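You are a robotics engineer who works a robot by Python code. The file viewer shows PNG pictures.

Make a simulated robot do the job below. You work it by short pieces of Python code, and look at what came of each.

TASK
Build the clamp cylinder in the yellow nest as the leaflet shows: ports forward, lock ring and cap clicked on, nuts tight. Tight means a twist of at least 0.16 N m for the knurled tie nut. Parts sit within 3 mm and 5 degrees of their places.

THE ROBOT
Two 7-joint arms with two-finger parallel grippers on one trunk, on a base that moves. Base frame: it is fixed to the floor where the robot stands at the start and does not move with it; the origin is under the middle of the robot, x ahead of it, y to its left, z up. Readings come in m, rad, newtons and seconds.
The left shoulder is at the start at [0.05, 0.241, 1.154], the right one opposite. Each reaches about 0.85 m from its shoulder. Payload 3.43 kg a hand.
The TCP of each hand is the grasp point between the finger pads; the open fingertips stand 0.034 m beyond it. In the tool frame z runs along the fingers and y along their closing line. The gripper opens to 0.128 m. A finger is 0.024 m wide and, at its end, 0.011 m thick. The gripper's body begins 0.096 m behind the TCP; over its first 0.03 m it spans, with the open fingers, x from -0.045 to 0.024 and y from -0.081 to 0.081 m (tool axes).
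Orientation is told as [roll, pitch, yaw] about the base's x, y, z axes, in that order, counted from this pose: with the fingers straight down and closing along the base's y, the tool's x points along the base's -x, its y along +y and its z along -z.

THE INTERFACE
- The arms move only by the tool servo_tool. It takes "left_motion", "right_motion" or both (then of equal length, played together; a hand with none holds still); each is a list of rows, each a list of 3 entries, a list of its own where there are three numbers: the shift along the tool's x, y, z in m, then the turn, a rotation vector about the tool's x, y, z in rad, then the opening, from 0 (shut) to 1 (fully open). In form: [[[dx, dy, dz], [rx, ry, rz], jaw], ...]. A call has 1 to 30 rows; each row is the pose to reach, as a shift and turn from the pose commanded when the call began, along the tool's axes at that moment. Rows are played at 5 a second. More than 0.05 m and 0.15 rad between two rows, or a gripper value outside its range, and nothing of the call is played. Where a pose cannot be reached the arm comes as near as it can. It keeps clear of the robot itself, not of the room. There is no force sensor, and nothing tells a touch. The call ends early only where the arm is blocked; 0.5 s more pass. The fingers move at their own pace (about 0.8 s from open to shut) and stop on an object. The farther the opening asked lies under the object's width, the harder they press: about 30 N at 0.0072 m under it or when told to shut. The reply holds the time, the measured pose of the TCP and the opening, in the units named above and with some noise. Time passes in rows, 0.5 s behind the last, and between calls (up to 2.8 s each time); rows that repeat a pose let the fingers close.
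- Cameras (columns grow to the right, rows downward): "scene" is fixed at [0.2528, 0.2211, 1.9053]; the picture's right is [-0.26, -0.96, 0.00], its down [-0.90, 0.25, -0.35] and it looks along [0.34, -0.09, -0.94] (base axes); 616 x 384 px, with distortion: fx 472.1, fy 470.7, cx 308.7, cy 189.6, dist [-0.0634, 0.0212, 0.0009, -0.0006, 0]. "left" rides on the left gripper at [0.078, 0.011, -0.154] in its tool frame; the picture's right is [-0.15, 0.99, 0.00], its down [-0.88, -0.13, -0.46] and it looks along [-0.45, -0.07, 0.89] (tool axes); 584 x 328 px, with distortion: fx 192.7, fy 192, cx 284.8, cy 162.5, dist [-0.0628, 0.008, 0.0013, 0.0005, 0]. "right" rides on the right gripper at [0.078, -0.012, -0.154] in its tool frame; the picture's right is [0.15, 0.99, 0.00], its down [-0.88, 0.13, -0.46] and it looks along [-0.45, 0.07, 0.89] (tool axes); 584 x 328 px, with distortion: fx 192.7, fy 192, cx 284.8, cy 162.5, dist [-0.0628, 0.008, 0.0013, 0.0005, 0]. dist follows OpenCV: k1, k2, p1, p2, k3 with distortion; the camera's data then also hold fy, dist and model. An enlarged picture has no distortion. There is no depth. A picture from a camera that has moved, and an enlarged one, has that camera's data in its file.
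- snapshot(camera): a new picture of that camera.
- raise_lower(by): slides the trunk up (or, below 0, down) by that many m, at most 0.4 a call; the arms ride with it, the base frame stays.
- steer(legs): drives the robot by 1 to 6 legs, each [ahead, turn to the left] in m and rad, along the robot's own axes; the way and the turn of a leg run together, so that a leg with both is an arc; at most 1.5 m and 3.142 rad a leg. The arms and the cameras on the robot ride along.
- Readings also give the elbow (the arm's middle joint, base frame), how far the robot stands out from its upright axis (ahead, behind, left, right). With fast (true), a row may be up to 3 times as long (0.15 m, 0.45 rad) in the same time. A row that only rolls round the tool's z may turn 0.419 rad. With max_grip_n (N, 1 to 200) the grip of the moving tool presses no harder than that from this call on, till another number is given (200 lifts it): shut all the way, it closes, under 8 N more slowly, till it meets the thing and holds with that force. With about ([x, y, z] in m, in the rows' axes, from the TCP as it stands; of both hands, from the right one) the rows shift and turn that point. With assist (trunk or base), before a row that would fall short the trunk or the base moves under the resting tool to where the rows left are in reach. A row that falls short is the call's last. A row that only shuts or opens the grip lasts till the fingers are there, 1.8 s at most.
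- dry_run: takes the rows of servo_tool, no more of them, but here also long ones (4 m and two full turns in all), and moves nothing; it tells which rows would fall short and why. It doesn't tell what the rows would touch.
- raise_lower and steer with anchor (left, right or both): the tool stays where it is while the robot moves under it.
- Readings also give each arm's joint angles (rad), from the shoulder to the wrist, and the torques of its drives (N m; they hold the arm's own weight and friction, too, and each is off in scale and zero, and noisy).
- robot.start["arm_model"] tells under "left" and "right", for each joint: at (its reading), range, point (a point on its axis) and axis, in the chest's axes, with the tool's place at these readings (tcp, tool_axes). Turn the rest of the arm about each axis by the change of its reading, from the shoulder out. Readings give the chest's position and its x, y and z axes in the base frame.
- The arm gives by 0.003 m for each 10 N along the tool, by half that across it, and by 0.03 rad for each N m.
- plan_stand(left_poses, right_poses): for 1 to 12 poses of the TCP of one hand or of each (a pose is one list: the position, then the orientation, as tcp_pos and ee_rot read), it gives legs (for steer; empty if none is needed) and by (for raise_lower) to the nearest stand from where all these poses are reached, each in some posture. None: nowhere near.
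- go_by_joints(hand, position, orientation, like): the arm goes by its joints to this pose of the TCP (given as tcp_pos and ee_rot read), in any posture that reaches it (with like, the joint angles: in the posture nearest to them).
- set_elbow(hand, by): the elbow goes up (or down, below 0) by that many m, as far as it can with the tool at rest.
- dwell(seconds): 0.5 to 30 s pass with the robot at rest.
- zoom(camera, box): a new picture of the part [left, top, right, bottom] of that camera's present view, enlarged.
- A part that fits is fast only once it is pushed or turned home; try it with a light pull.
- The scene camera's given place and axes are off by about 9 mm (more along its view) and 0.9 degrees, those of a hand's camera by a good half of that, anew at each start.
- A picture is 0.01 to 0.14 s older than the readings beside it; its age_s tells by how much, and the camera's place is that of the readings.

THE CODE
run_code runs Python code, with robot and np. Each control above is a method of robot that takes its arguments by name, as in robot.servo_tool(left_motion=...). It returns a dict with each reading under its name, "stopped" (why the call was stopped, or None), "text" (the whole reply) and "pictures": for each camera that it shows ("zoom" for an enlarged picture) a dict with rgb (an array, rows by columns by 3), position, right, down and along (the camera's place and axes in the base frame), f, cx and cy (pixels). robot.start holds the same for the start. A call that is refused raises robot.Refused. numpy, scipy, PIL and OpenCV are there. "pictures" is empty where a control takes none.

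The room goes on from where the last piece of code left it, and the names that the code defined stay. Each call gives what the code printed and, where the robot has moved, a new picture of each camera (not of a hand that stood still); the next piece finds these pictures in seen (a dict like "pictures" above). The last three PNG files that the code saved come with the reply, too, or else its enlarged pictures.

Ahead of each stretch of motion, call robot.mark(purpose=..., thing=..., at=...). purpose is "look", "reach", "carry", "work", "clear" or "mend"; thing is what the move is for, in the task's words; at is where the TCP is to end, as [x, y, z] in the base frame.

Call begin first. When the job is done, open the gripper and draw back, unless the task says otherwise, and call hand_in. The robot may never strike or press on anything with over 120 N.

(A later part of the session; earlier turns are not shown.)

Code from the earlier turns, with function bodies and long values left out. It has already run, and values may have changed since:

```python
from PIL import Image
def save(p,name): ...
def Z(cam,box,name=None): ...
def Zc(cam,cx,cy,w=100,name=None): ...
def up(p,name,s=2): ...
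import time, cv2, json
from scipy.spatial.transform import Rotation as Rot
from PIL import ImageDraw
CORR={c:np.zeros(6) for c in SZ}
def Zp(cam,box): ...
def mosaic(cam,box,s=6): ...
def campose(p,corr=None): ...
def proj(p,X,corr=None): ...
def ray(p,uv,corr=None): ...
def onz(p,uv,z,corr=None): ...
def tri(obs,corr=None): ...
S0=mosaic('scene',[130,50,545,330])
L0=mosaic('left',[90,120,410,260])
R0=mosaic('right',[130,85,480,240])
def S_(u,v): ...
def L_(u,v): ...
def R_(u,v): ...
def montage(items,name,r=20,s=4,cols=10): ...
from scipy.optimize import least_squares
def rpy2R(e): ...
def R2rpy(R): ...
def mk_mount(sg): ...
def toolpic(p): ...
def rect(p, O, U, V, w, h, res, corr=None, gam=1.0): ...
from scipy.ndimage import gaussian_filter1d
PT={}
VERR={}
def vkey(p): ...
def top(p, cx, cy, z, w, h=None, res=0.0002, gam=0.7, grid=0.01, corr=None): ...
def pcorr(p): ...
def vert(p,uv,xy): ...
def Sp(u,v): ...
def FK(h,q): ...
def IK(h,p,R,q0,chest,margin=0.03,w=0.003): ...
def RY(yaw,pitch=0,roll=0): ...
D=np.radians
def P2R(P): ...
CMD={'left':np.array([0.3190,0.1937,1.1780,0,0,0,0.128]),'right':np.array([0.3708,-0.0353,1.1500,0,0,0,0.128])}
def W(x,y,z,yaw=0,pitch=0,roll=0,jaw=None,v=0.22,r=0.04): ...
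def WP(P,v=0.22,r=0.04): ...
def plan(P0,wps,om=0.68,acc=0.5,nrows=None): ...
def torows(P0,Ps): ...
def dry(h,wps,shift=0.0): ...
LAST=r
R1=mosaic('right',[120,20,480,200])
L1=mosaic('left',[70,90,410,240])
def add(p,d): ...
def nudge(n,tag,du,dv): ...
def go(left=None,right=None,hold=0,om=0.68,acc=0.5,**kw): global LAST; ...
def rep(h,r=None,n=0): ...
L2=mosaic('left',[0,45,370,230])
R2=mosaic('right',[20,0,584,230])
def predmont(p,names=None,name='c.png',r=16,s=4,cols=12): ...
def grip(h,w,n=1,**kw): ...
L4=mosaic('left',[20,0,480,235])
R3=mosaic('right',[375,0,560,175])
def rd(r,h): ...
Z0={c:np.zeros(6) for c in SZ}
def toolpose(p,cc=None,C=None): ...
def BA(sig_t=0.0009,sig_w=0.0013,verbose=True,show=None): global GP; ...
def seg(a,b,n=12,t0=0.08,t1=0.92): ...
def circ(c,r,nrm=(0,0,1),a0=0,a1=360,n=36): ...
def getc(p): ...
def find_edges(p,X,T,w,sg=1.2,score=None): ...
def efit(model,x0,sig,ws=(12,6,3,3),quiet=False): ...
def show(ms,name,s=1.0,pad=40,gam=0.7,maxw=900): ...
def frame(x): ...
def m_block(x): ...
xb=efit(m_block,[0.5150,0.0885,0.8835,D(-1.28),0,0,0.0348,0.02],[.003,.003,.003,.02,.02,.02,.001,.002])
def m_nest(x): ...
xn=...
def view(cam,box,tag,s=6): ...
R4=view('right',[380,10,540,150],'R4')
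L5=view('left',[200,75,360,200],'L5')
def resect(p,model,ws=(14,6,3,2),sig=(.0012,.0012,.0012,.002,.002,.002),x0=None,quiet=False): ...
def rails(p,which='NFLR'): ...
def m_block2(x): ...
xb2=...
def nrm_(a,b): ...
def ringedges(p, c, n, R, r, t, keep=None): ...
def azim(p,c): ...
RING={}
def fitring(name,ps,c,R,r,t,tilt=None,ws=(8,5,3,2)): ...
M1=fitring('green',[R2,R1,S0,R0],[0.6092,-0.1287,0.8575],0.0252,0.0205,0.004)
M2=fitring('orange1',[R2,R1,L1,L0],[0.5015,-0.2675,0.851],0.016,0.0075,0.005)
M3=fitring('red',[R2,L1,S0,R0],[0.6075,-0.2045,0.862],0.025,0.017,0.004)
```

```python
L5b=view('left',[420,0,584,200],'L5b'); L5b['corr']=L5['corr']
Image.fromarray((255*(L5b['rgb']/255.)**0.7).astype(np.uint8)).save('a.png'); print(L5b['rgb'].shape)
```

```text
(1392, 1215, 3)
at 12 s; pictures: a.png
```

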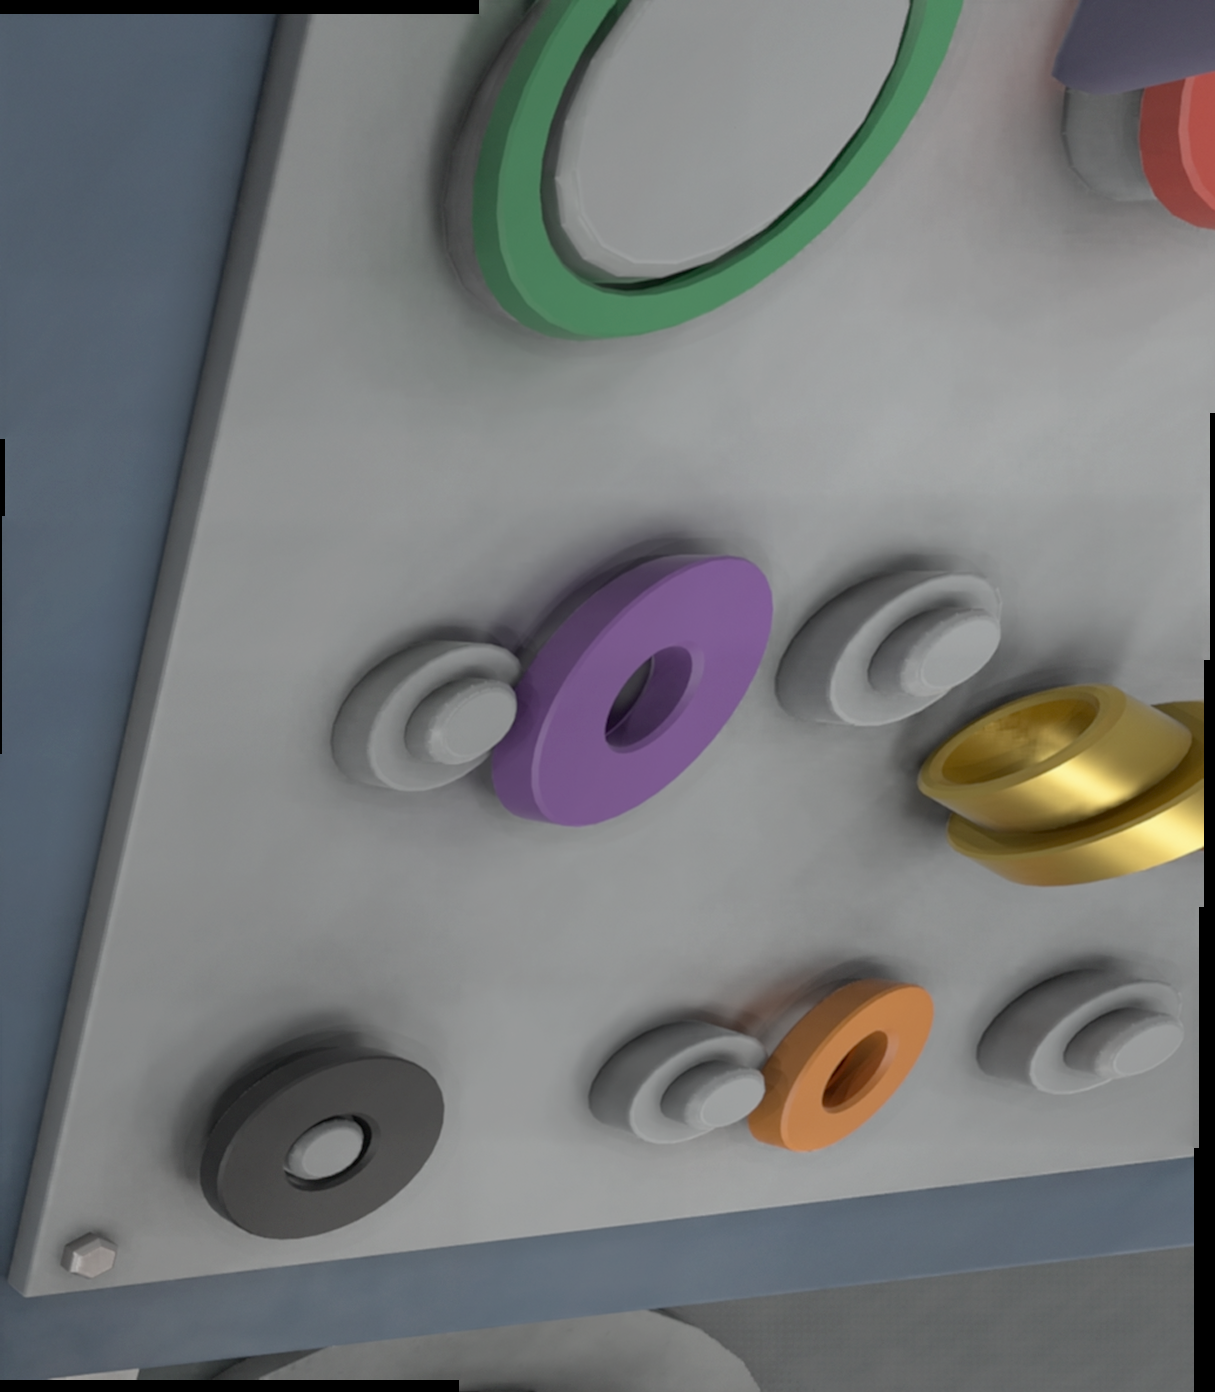

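```python
def oncyl(p,uv,c,R):
    o,d=ray(p,uv,getc(p)); e=o[:2]-np.array(c[:2]); a=d[:2]@d[:2]; b=2*e@d[:2]; cc=e@e-R*R; t=(-b-np.sqrt(b*b-4*a*cc))/(2*a); return o+t*d
g=RING['green']
print('green top',oncyl(L5b,(497,205),g,0.0252),'bottom',oncyl(L5b,(473,215),g,0.0252)); X=onz(L5b,(444,205),0.846,getc(L5b)); print('ped r',np.hypot(*(X-g[:3])[:2]))
g=RING['red']
print('red top',oncyl(L5b,(1183,140),g,0.025),'bottom',oncyl(L5b,(1140,140),g,0.025)); X=onz(L5b,(1064,130),0.846,getc(L5b)); print('ped r',np.hypot(*(X-g[:3])[:2]))
print('purple'); M1=fitring('purple',[R2,R1,S0,L1,L5b],[0.5335,-0.1505,0.856],0.0198,0.0075,0.006,tilt=(0.3,0),ws=(14,8,5,3,2))
print('orange2'); M2=fitring('orange2',[R1,L1,L0,L5b],[0.4585,-0.214,0.855],0.016,0.0075,0.005,tilt=(0.4,0),ws=(14,8,5,3,2))
print('black'); M3=fitring('black',[R1,L1,R0,L5b],[0.459,-0.120,0.857],0.019,0.008,0.005)
show(M1,'a.png',s=2,pad=20,maxw=330); show(M2,'b.png',s=2,pad=20,maxw=330); show(M3,'c.png',s=2,pad=20,maxw=330)
```

```text
green top [ 0.602  -0.1043  0.8561] bottom [ 0.6016 -0.1044  0.853 ]
ped r 0.022368550636856693
red top [ 0.5943 -0.1822  0.8606] bottom [ 0.5953 -0.1816  0.8572]
ped r 0.019435186146750452
purple
fit [ 0.5331 -0.1495  0.855   0.0197  0.0073  0.006   0.1943 -0.0365] 
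  sd [0.     0.0001 0.0001 0.     0.0001 0.002  0.0032 0.0042] med res px 0.23 used 215/360
orange2
fit [ 0.4578 -0.2129  0.8543  0.0159  0.0072  0.005   0.2517  0.0195] 
  sd [0.0001 0.0001 0.0001 0.0001 0.0001 0.002  0.0059 0.0055] med res px 0.16 used 177/288
black
fit [ 0.4592 -0.12    0.8572  0.019   0.0062  0.004  -0.      0.    ] 
  sd [0.0001 0.0001 0.0001 0.     0.0001 0.0001 0.     0.    ] med res px 0.22 used 214/336
at 12 s; pictures: a.png, b.png, c.png
```

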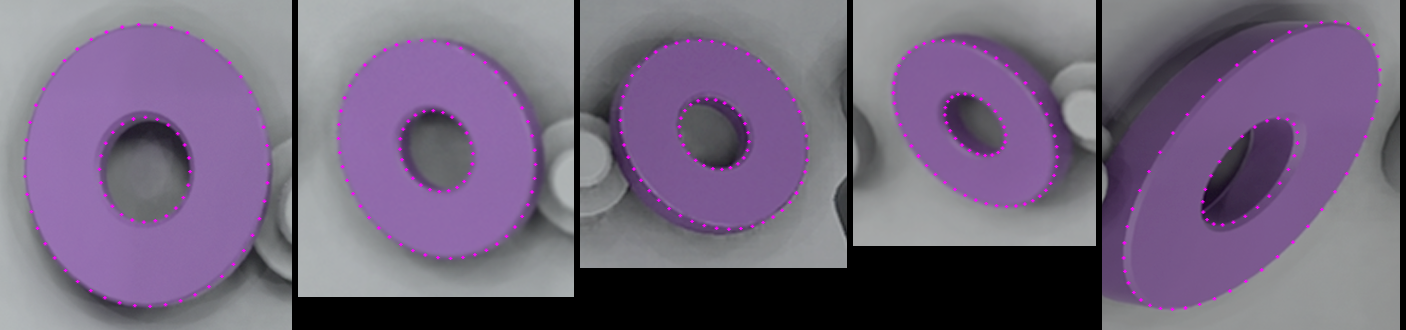

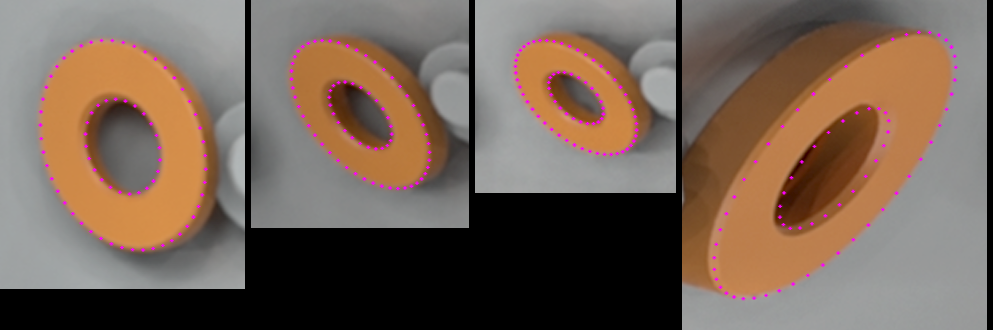

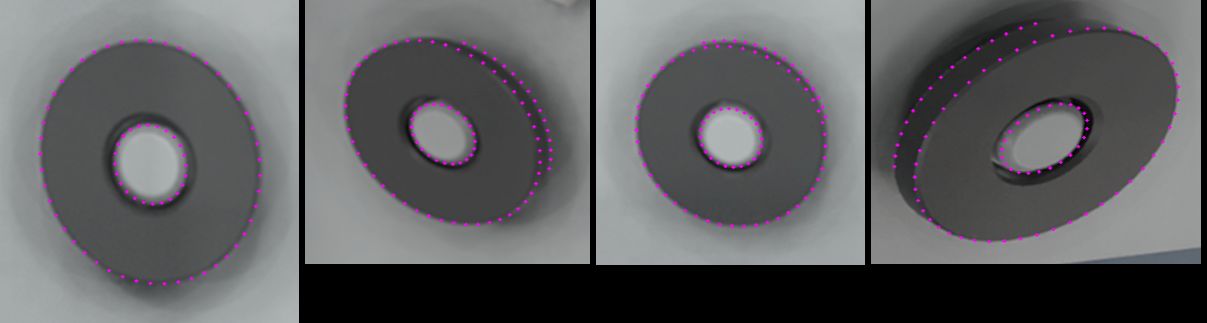

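```python
robot.mark(purpose='clear',thing='cylinder base',at=[0.53,0.32,1.06])
r=grip('left',0.084)
robot.mark(purpose='reach',thing='green ring',at=[0.6092,-0.1284,0.8866])
r=go(left=[W(0.5152,0.0894,1.06,178.72,v=0.2,r=0.025),W(0.53,0.32,1.06,178.72)],right=[W(0.6087,-0.1278,0.91,0,jaw=0.06,v=0.1,r=0.01),W(0.6087,-0.1278,0.8862,0,jaw=0.06,v=0.05)])
R5=view('right',[225,115,345,200],'R5'); resect(R5,None)
g=RING['green']
x=efit(lambda x:[(R5,circ(x[:3],0.0254,n=60))],g[:3],[.002,.002,.002]); print('in tool',R5['tool'][1].T@(x-R5['tool'][0]))
show([(R5,circ(x[:3],0.0254,n=60))],'a.png',s=1.5,pad=120)
```

```text
t=13.2 rows=1 left cmd [0.5152 0.0894 0.8918] [178.7   0.    0. ] err mm [ 0.5 -1.8 -0.1] mrad [-1. -3. -0.] open 0.0835 
   q [1.742, 0.518, -1.841, 2.028, -1.52, 1.339, 1.463] tau [11.68, -1.34, 6.47, -1.1, -0.05, 0.05, 0.06] chest [0.1441, -0.0, 1.1534]
t=16.0 rows=12 left cmd [0.53 0.32 1.06] [178.7   0.    0. ] err mm [ 0.1 -1.9  1.2] mrad [-3. -2. -0.] open 0.0835 
   q [2.014, 1.169, -1.623, 1.962, -1.269, 1.826, 0.805] tau [9.43, -4.71, 6.17, -2.19, -0.09, 0.11, 0.02] chest [0.1441, 0.0003, 1.1556]
t=16.0 rows=12 right cmd [ 0.6087 -0.1278  0.8862] [0. 0. 0.] err mm [0.6 0.4 0.6] mrad [ 3. -2.  0.] open 0.0599 
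   q [1.627, 0.562, -1.745, 1.707, -1.543, 1.419, -2.004] tau [15.34, -0.76, 6.3, -0.51, 0.12, 0.04, 0.0] chest [0.1441, 0.0003, 1.1556]
R5 true-cmd mm [ 0.57 -0.09  0.24] mrad [ 2.2 -1.1  0.7] true-read [-0.  -0.5 -0.4]
fit [ 0.6088 -0.1279  0.8572] 
  sd [0.0001 0.0001 0.0003] med res px 0.19 used 43/60
in tool [ 0.0005 -0.0001  0.0293]
at 16 s; pictures: scene, right, left, a.png
```

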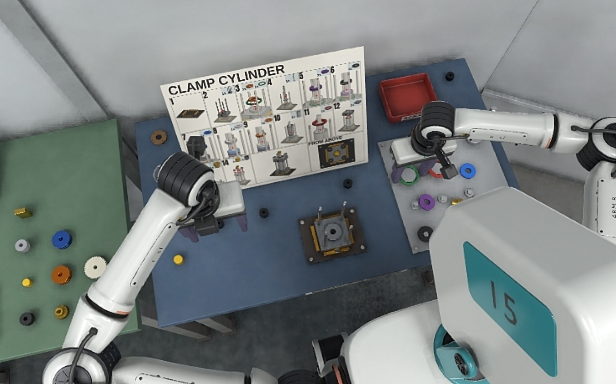

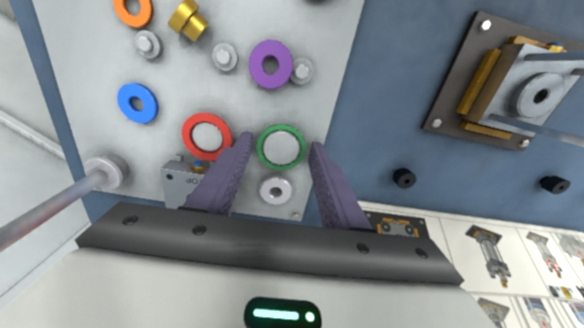

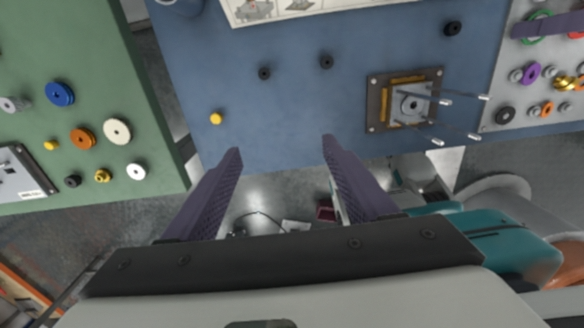

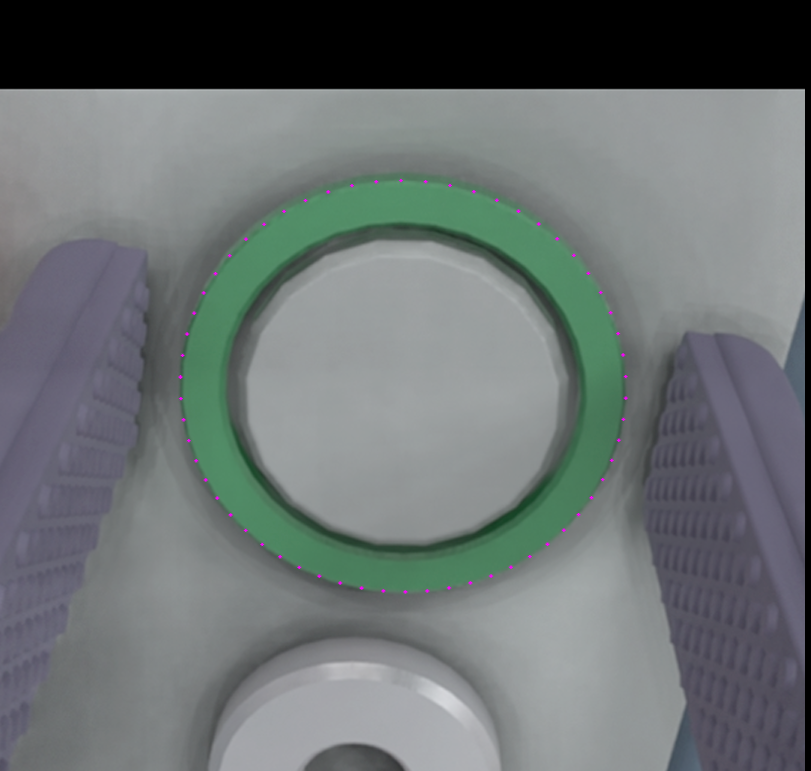

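```python
L6=view('left',[355,55,500,160],'L6'); resect(L6,lambda p:rails(p,'FLN'))
R5b=view('right',[410,0,584,160],'R5b'); resect(R5b,lambda p:rails(p,'FRN'))
S1=view('scene',[285,190,380,275],'S1')
def m_base(x,ps):
    F=frame(list(x[:4])+[0,0]); M=[]; a=0.035
    for p in ps:
        for A,B in(((a,a),(a,-a)),((-a,a),(-a,-a)),((a,a),(-a,a)),((a,-a),(-a,-a))): M.append((p,seg(F(*A,0),F(*B,0),14)))
        M.append((p,circ(F(0,0,x[4]),x[5],n=36))); M.append((p,circ(F(0,0,x[4]),x[6],n=20)))
        if p is not R5b:
            for sx in(-1,1):
                for sy in(-1,1): M.append((p,circ(F(sx*x[7],sy*x[7],x[8]),0.00195,n=10)))
    return M
xB=efit(lambda x:m_base(x,[L6,R5b,S1]),[0.5139,0.0891,0.868,D(-1.3),0.005,0.0188,0.0075,0.026,0.1184],[.001,.001,.001,.01,.001,.001,.001,.0003,.001],ws=(5,4,3,2))
show(m_base(xB,[L6,R5b,S1]),'a.png',s=2,pad=20,maxw=650)
```

```text
L6 true-cmd mm [-0.17 -1.03  0.85] mrad [-3.4 -1.6 -1.4] true-read [-0.3  0.9 -0.3]
R5b true-cmd mm [ 0.87 -0.57  0.17] mrad [ 1.3 -0.7  0.8] true-read [ 0.3 -1.  -0.4]
fit [ 0.5137  0.089   0.8679 -0.0237  0.0073  0.0197  0.0066  0.026   0.119 ] 
  sd [0.     0.     0.     0.0015 0.0001 0.0001 0.0001 0.0001 0.0001] med res px 0.17 used 242/416
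at 16 s; pictures: a.png
```

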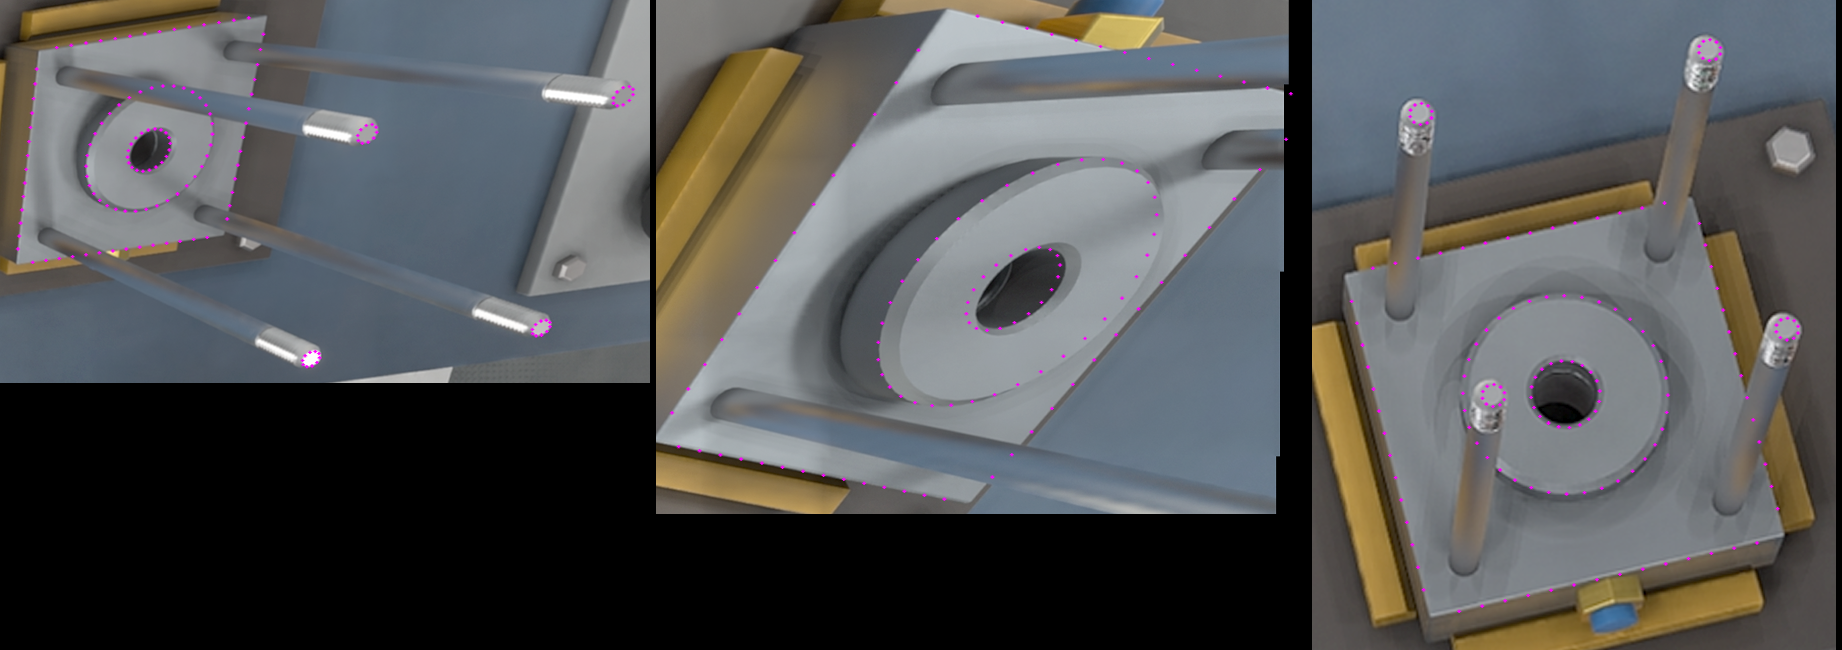

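```python
C0=np.array([0.5137,0.0890]); YAW0=-1.35
r=grip('right',0.040)
robot.mark(purpose='carry',thing='green ring around the boss of the base',at=[0.5137,0.089,0.9025])
r=go(right=[W(0.6087,-0.1278,0.90,v=0.05,r=0.005),W(0.6087,-0.1278,1.05,r=0.07),W(0.5140,0.0890,1.05,YAW0,r=0.025),W(0.5140,0.0890,0.9165,YAW0,v=0.15)])
```

```text
t=16.8 rows=1 right cmd [ 0.6087 -0.1278  0.8862] [0. 0. 0.] err mm [0.5 0.4 0.5] mrad [ 3. -2.  0.] open 0.0498 
   q [1.627, 0.562, -1.745, 1.707, -1.543, 1.419, -2.004] tau [15.33, -0.19, 6.24, -0.2, 0.13, 0.03, -0.06] chest [0.1441, 0.0003, 1.1556]
t=20.5 rows=16 right cmd [0.514  0.089  0.9165] [-1.4  0.   0. ] err mm [ 0.2  0.2 -0.3] mrad [ 2. -2. -2.] open 0.0498 
   q [1.723, -0.042, -1.733, 1.573, -1.421, 1.401, -1.525] tau [13.61, 0.24, 6.07, -1.11, 0.06, -0.08, -0.1] chest [0.1441, 0.0003, 1.1558]
at 20 s; pictures: scene, right
```

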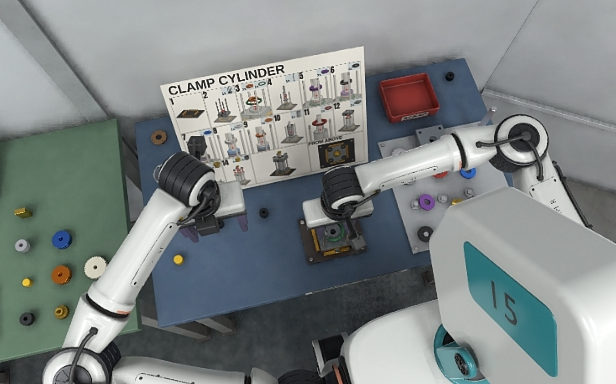

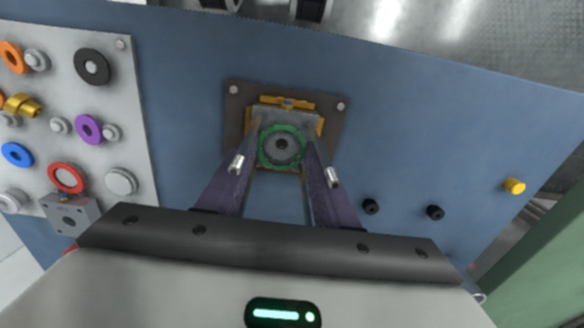

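```python
def m_plate(x,ps):
    F=frame(list(xn[:4])+[0,0]); a,b,z=x; M=[]
    for p in ps:
        o=campose(p,CORR)[0]-xn[:3]
        for A,B,od in(((a,b),(a,-b),o[0]-a),((-a,b),(-a,-b),-o[0]-a),((a,b),(-a,b),o[1]-b),((a,-b),(-a,-b),-o[1]-b)):
            if od<-0.005: M.append((p,seg(F(*A,z),F(*B,z),20,0.03,0.97)))
    return M
xP=efit(lambda x:m_plate(x,[L2,R2,L4,R1,L1]),[0.055,0.070,0],[.001,.001,.001],ws=(8,4,2))
def cylsil(p,a,b,r,n=8,sides=(-1,1)):
    o=campose(p,CORR)[0]; a=np.array(a,float); b=np.array(b,float); ax=(b-a)/np.linalg.norm(b-a); d=o-a; d-=ax*(d@ax); L=np.linalg.norm(d); d/=L; e=np.cross(ax,d)
    return [(p,seg(a+r*(d*r/L+s*e*np.sqrt(1-(r/L)**2)),b+r*(d*r/L+s*e*np.sqrt(1-(r/L)**2)),n)) for s in sides]
FB=frame(list(xB[:4])+[0,0])
def m_fixed(p,tips=True,block=True,nuts=True):
    M=rails(p)+m_plate(xP,[p]); a=0.035
    if block:
        for A,B in(((a,a),(a,-a)),((-a,a),(-a,-a)),((a,a),(-a,a)),((a,-a),(-a,-a))): M.append((p,seg(FB(*A,0),FB(*B,0),14)))
    if tips:
        for sx in(-1,1):
            for sy in(-1,1): M.append((p,circ(FB(sx*0.026,sy*0.026,0.119),0.00195,n=12)))
    if nuts:
        for n in NUTS_ON_TABLE: M.append((p,circ(PT[n],0.0032,n=12)))
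    return M
NUTS_ON_TABLE=['nutA','nutB','nutC']
R6=view('right',[195,70,390,225],'R6'); resect(R6,m_fixed)
L7=view('left',[355,55,500,160],'L7'); resect(L7,m_fixed)
def col(c):
    c=np.array(c,float); return lambda prof: prof@c
GREEN=col([-1,2,-1])
def m_g(x): return [(p,circ(x[:3],x[3],nrm_(x[4],x[5]),n=60)) for p in(R6,L7)]+[(p,circ(x[:3],x[6],nrm_(x[4],x[5]),n=60)) for p in(R6,L7)]
x=efit(m_g,[0.5137,0.089,0.887,0.0252,0,0,0.0212],[.002,.002,.002,.0005,.03,.03,.001],ws=(6,4,3,2)); print('in tool',R6['tool'][1].T@(x[:3]-R6['tool'][0]))
show(m_g(x),'a.png',s=2,pad=60,maxw=700); show(m_fixed(R6,nuts=False)+m_fixed(L7,nuts=False),'b.png',s=1,maxw=800)
```

```text
fit [ 0.0551  0.0702 -0.0009] 
  sd [0.0001 0.0001 0.0001] med res px 0.26 used 147/240
R6 true-cmd mm [ 0.87  0.06 -0.6 ] mrad [ 1.2 -2.4 -1.4] true-read [ 0.7 -0.1 -0.3]
L7 true-cmd mm [-0.17 -1.07  0.8 ] mrad [-2.8 -3.2 -1.2] true-read [ 0.1 -0.3  0.6]
fit [ 0.5145  0.0892  0.8862  0.0256 -0.0125 -0.0191  0.0202] 
  sd [0.0001 0.0001 0.0002 0.0001 0.0089 0.0113 0.0001] med res px 0.20 used 78/240
in tool [0.0005 0.0001 0.0297]
at 20 s; pictures: a.png, b.png
```

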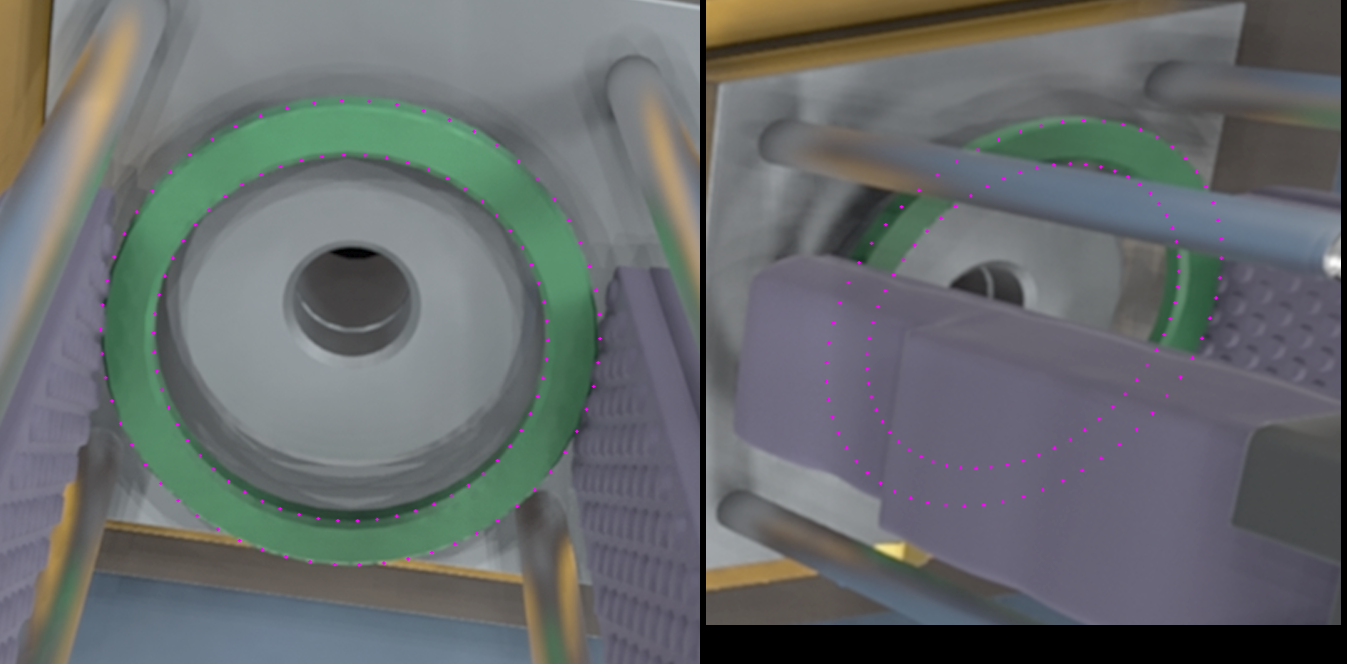

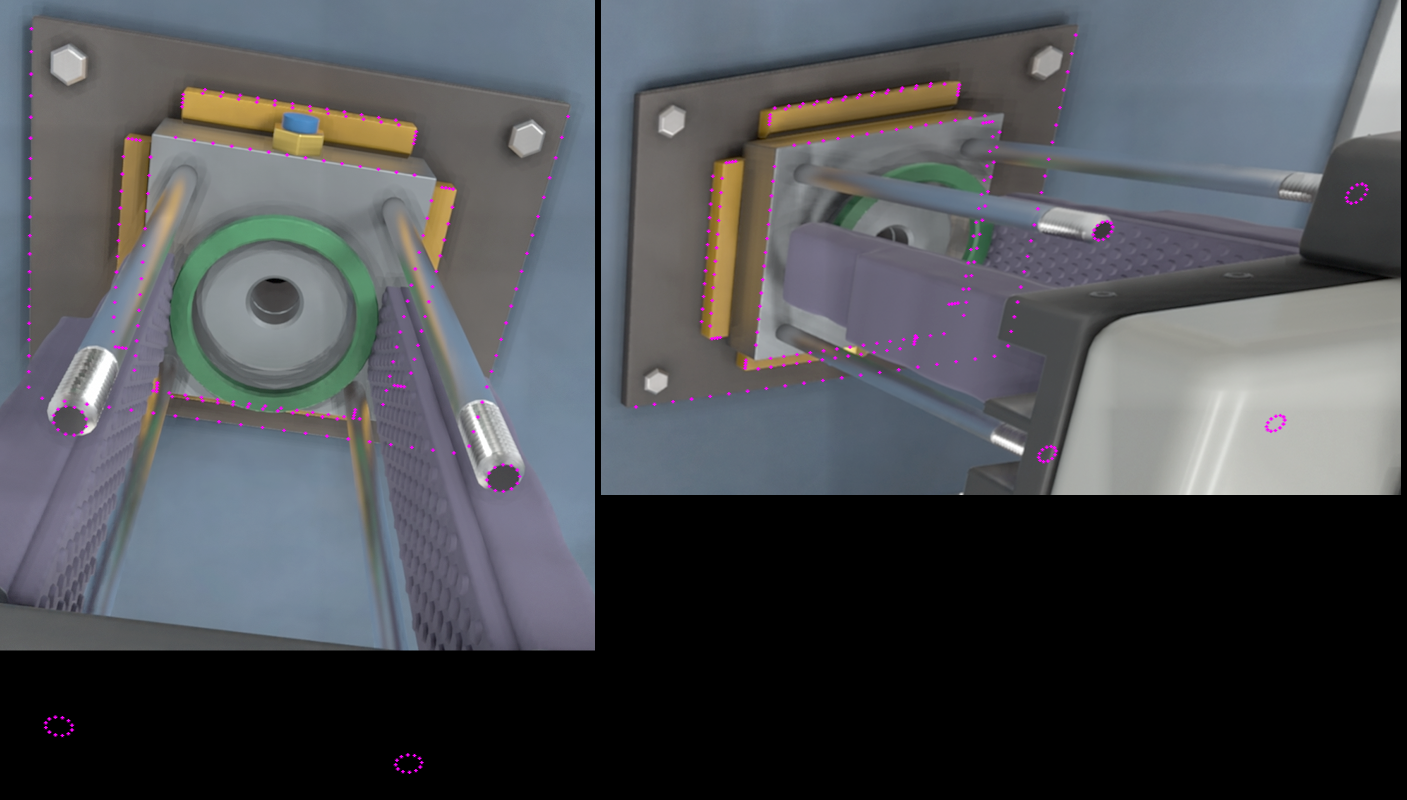

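```python
r=go(right=[W(0.5132,0.0888,0.912,YAW0,v=0.04,r=0.002),W(0.5132,0.0888,0.9029,YAW0,v=0.025)])
R7=view('right',[195,70,390,225],'R7'); resect(R7,m_fixed)
x=efit(lambda x:[(R7,circ(x[:3],0.0254,n=60)),(R7,circ(x[:3],0.0202,n=60))],[0.5137,0.089,0.8725],[.002,.002,.002],ws=(6,4,3,2)); print('in tool',R7['tool'][1].T@(x[:3]-R7['tool'][0]))
show([(R7,circ(x[:3],0.0254,n=30))],'a.png',s=1.5,pad=60)
def foot(I,cx,cy,w,h,res,c,yaw,op,th=0.011):
    d=ImageDraw.Draw(I); R=Rot.from_euler('z',D(yaw)).as_matrix()[:2,:2]
    for s in(-1,1):
        P=[np.array(c)+R@np.array(v) for v in((-.012,s*op/2),(.012,s*op/2),(.012,s*(op/2+th)),(-.012,s*(op/2+th)))]
        d.polygon([((cy+w/2-q[1])/res,(cx+h/2-q[0])/res) for q in P],outline=(255,0,0))
I=top(R2,0.515,-0.25,0.852,0.14,0.11,res=0.00015); foot(I,0.515,-0.25,0.14,0.11,0.00015,(0.5023,-0.2688),20,0.04); I.save('b.png')
```

```text
t=21.6 rows=3 right cmd [0.5132 0.0888 0.9029] [-1.4  0.   0. ] err mm [0.6 1.2 0. ] mrad [ 2. -4. -2.] open 0.0498 
   q [1.703, -0.049, -1.752, 1.574, -1.442, 1.382, -1.518] tau [13.36, 0.74, 6.06, -1.24, 0.14, -0.06, -0.08] chest [0.1441, 0.0003, 1.1558]
R7 true-cmd mm [0.47 0.95 0.24] mrad [ 1.3 -3.  -1.3] true-read [-0.1 -0.2  0.2]
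fit [0.5133 0.0896 0.8736] 
  sd [0.0002 0.0001 0.0004] med res px 0.38 used 44/120
in tool [ 0.0004 -0.0002  0.0295]
at 22 s; pictures: scene, right, a.png, b.png
```

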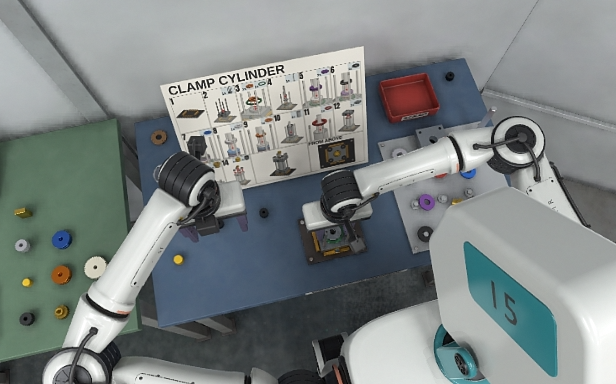

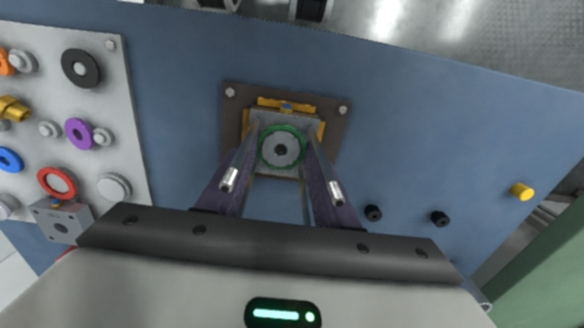

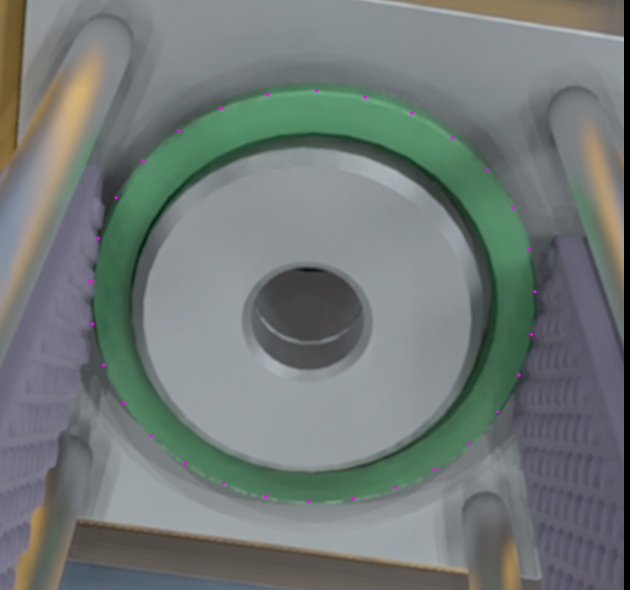

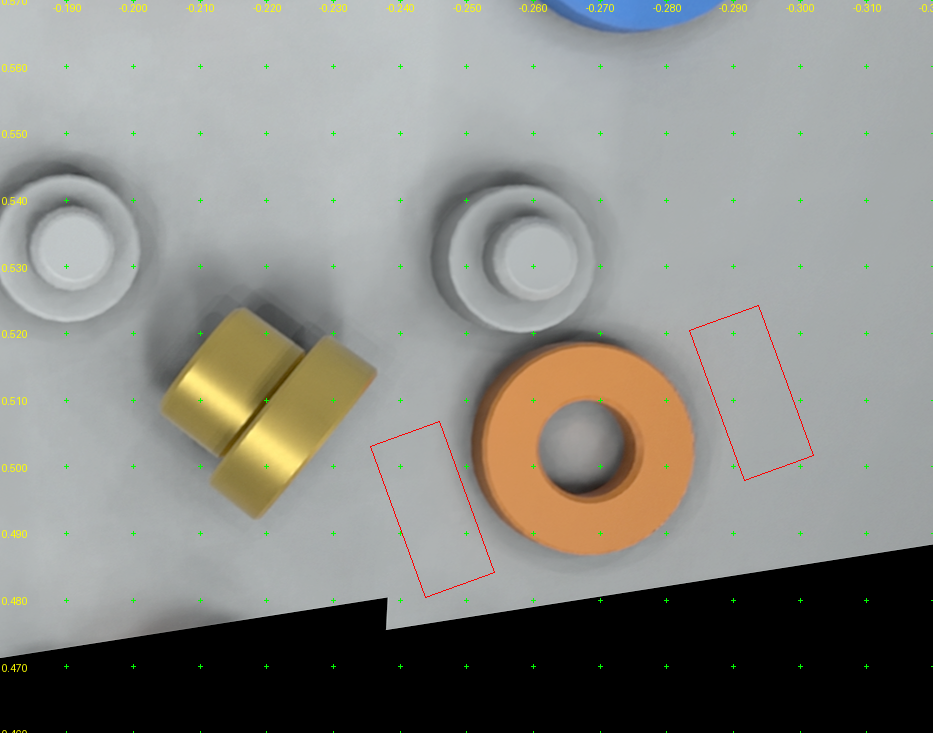

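```python
robot.mark(purpose='clear',thing='green ring',at=[0.5132,0.0888,1.04])
r=grip('right',0.058)
robot.mark(purpose='reach',thing='orange ring',at=[0.5023,-0.2688,0.8807])
r=go(right=[W(0.5132,0.0888,1.05,YAW0,r=0.025),W(0.507,-0.08,1.04,10,jaw=0.05,r=0.08),W(0.5023,-0.2688,0.96,25,jaw=0.041,r=0.05),W(0.5023,-0.2688,0.896,25,jaw=0.040,v=0.12)])
R8=view('right',[190,60,440,230],'R8'); resect(R8,None)
save(R8,'b.png')
def held(p,R,z0=0.03,r=None,xy=(0,0),tilt=(0,0),st=1e-5,sz=0.003,ws=(12,6,3,2),name='a.png',a0=0,a1=360,score=None):
    # ring top in the tool's frame
    q=toolpic(p); q['corr']=CORR
    def mod(x):
        n=nrm_(x[3],x[4]); M=[(q,circ(x[:3],R,n,a0,a1,n=60))+((score,) if score else ())]
        if r: M.append((q,circ(x[:3],r,n,n=30)))
        return M
    x=efit(mod,[xy[0],xy[1],z0,tilt[0],tilt[1]],[.002,.002,sz,st,st],ws)
    if name: show(mod(x),name,s=2,pad=60,maxw=600)
    return x
x=held(R8,0.016,0.045,r=0.0073); print(R8['tool'][0]+R8['tool'][1]@x[:3])
```

```text
t=22.3 rows=1 right cmd [0.5132 0.0888 0.9029] [-1.4  0.   0. ] err mm [ 0.7  1.2 -0.1] mrad [ 2. -2. -2.] open 0.058 
   q [1.703, -0.049, -1.752, 1.573, -1.442, 1.382, -1.518] tau [13.62, 1.1, 6.04, -0.79, 0.13, 0.04, -0.06] chest [0.1441, 0.0003, 1.1558]
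t=26.0 rows=16 right cmd [ 0.5023 -0.2688  0.896 ] [25.  0.  0.] err mm [ 0.6 -2.9 -2.1] mrad [1. 3. 1.] open 0.0399 
   q [1.593, 1.166, -1.684, 2.206, -1.618, 1.491, -2.538] tau [10.46, -0.62, 5.64, 0.3, 0.15, -0.01, -0.04] chest [0.1455, 0.0004, 1.1556]
R8 true-cmd mm [ 0.42 -1.49 -0.66] mrad [0.9 0.8 2. ] true-read [-0.2  1.4  1.4]
fit [-0.0005  0.0011  0.0451 -0.     -0.    ] 
  sd [0.0002 0.0001 0.0005 0.     0.    ] med res px 0.10 used 64/90
[ 0.5027 -0.2691  0.8502]
at 26 s; pictures: scene, right, b.png, a.png
```

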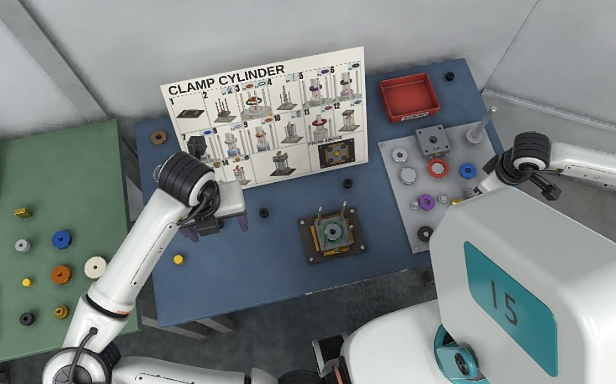

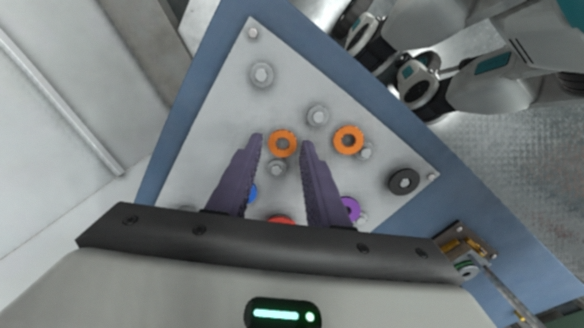

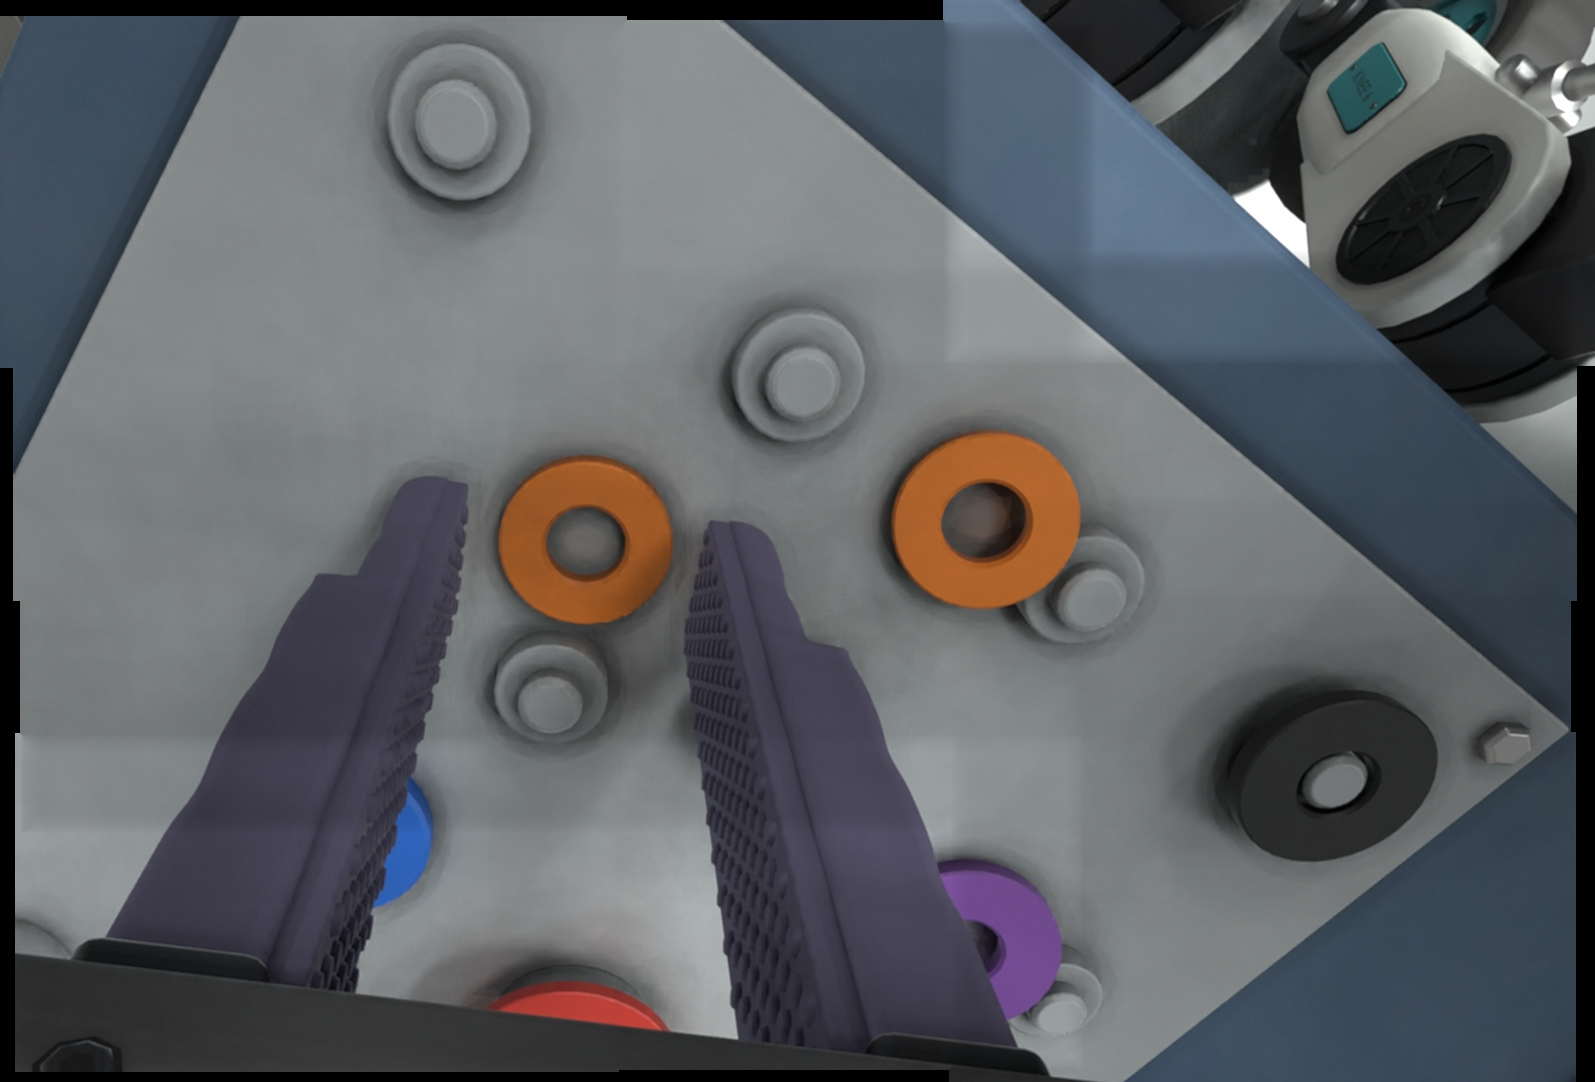

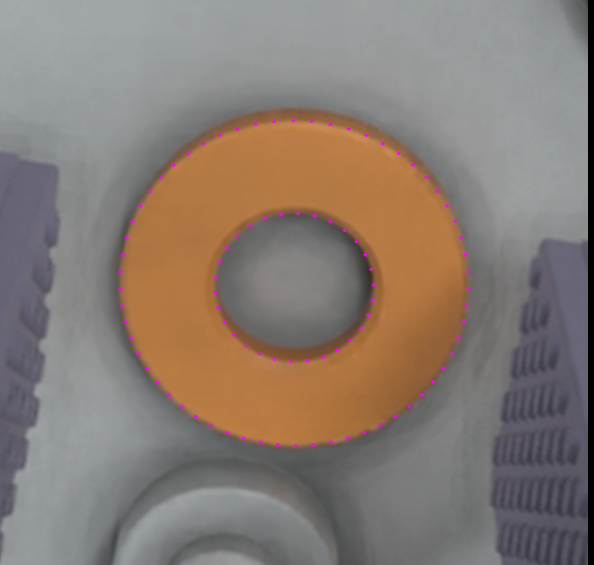

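```python
def tW(h,d,jaw=None,v=0.05,r=0.003,base=None):
    P=(CMD[h] if base is None else base).copy(); P[:3]+=P2R(P)@np.array(d,float)
    if jaw is not None: P[6]=jaw
    return WP(P,v=v,r=r)
r=go(right=[tW('right',[-0.0005,0.0011,0.006]),tW('right',[-0.0005,0.0011,0.0149],v=0.04)])
R9=view('right',[235,118,332,172],'R9'); x=held(R9,0.016,0.030,r=0.0073)
```

```text
t=27.0 rows=3 right cmd [ 0.5023 -0.2676  0.8811] [25.  0.  0.] err mm [-1.  -1.1 -1.4] mrad [0. 0. 1.] open 0.0399 
   q [1.559, 1.159, -1.702, 2.204, -1.66, 1.459, -2.527] tau [9.15, 0.61, 5.16, 0.75, 0.02, -0.08, -0.08] chest [0.1456, 0.0004, 1.1556]
fit [-0.0002 -0.0008  0.03   -0.      0.    ] 
  sd [0.0002 0.0001 0.0005 0.     0.    ] med res px 0.12 used 64/90
at 27 s; pictures: scene, right, a.png
```

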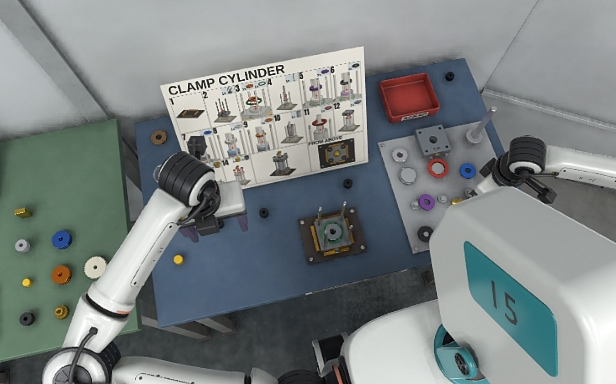

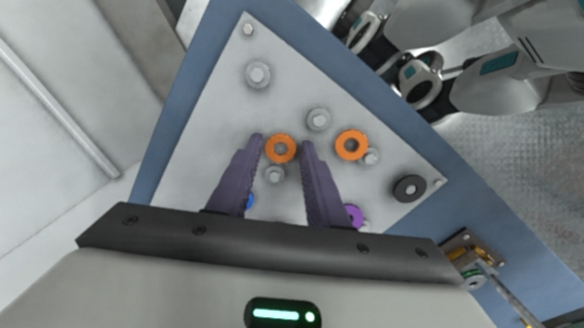

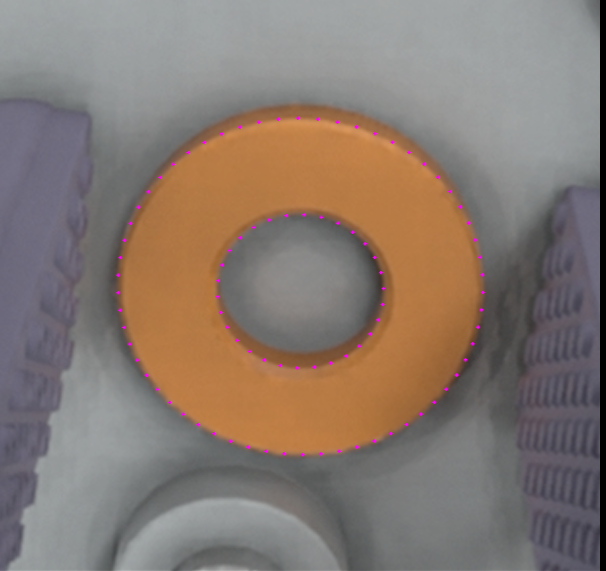

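```python
r=grip('right',0.022)
robot.mark(purpose='carry',thing='orange ring onto the boss',at=[0.5137,0.089,0.911])
P=CMD['right']
r=go(right=[W(P[0],P[1],0.96,25,v=0.2,r=0.05),W(0.507,-0.08,1.05,10,r=0.08),W(0.5130,0.0885,1.05,YAW0,r=0.025),W(0.5130,0.0885,0.917,YAW0,v=0.15)])
R10=view('right',[195,70,390,225],'R10'); pt,Rt=resect(R10,m_fixed)
x=held(R10,0.016,0.030,r=0.0073); print('ring',pt+Rt@x[:3])
```

```text
t=27.8 rows=1 right cmd [ 0.5023 -0.2676  0.8811] [25.  0.  0.] err mm [-1.2 -1.2 -1.4] mrad [0. 0. 1.] open 0.0307 
   q [1.559, 1.159, -1.702, 2.206, -1.66, 1.459, -2.527] tau [9.83, -0.25, 5.03, 0.24, 0.11, 0.08, -0.08] chest [0.1455, 0.0004, 1.1556]
t=31.7 rows=17 right cmd [0.513  0.0885 0.917 ] [-1.4  0.   0. ] err mm [-0.4  1.1  0.2] mrad [1. 3. 3.] open 0.0307 
   q [1.728, -0.044, -1.733, 1.573, -1.408, 1.401, -1.531] tau [14.03, 1.69, 6.28, -0.62, 0.18, 0.06, -0.15] chest [0.1455, 0.0004, 1.1551]
R10 true-cmd mm [-0.13  1.18  0.69] mrad [2.1 4.7 3.3] true-read [0.3 0.1 0.5]
fit [-0.0005 -0.      0.029   0.     -0.    ] 
  sd [0.0002 0.0001 0.0005 0.     0.    ] med res px 0.32 used 60/90
ring [0.5132 0.0897 0.8887]
at 32 s; pictures: scene, right, a.png
```

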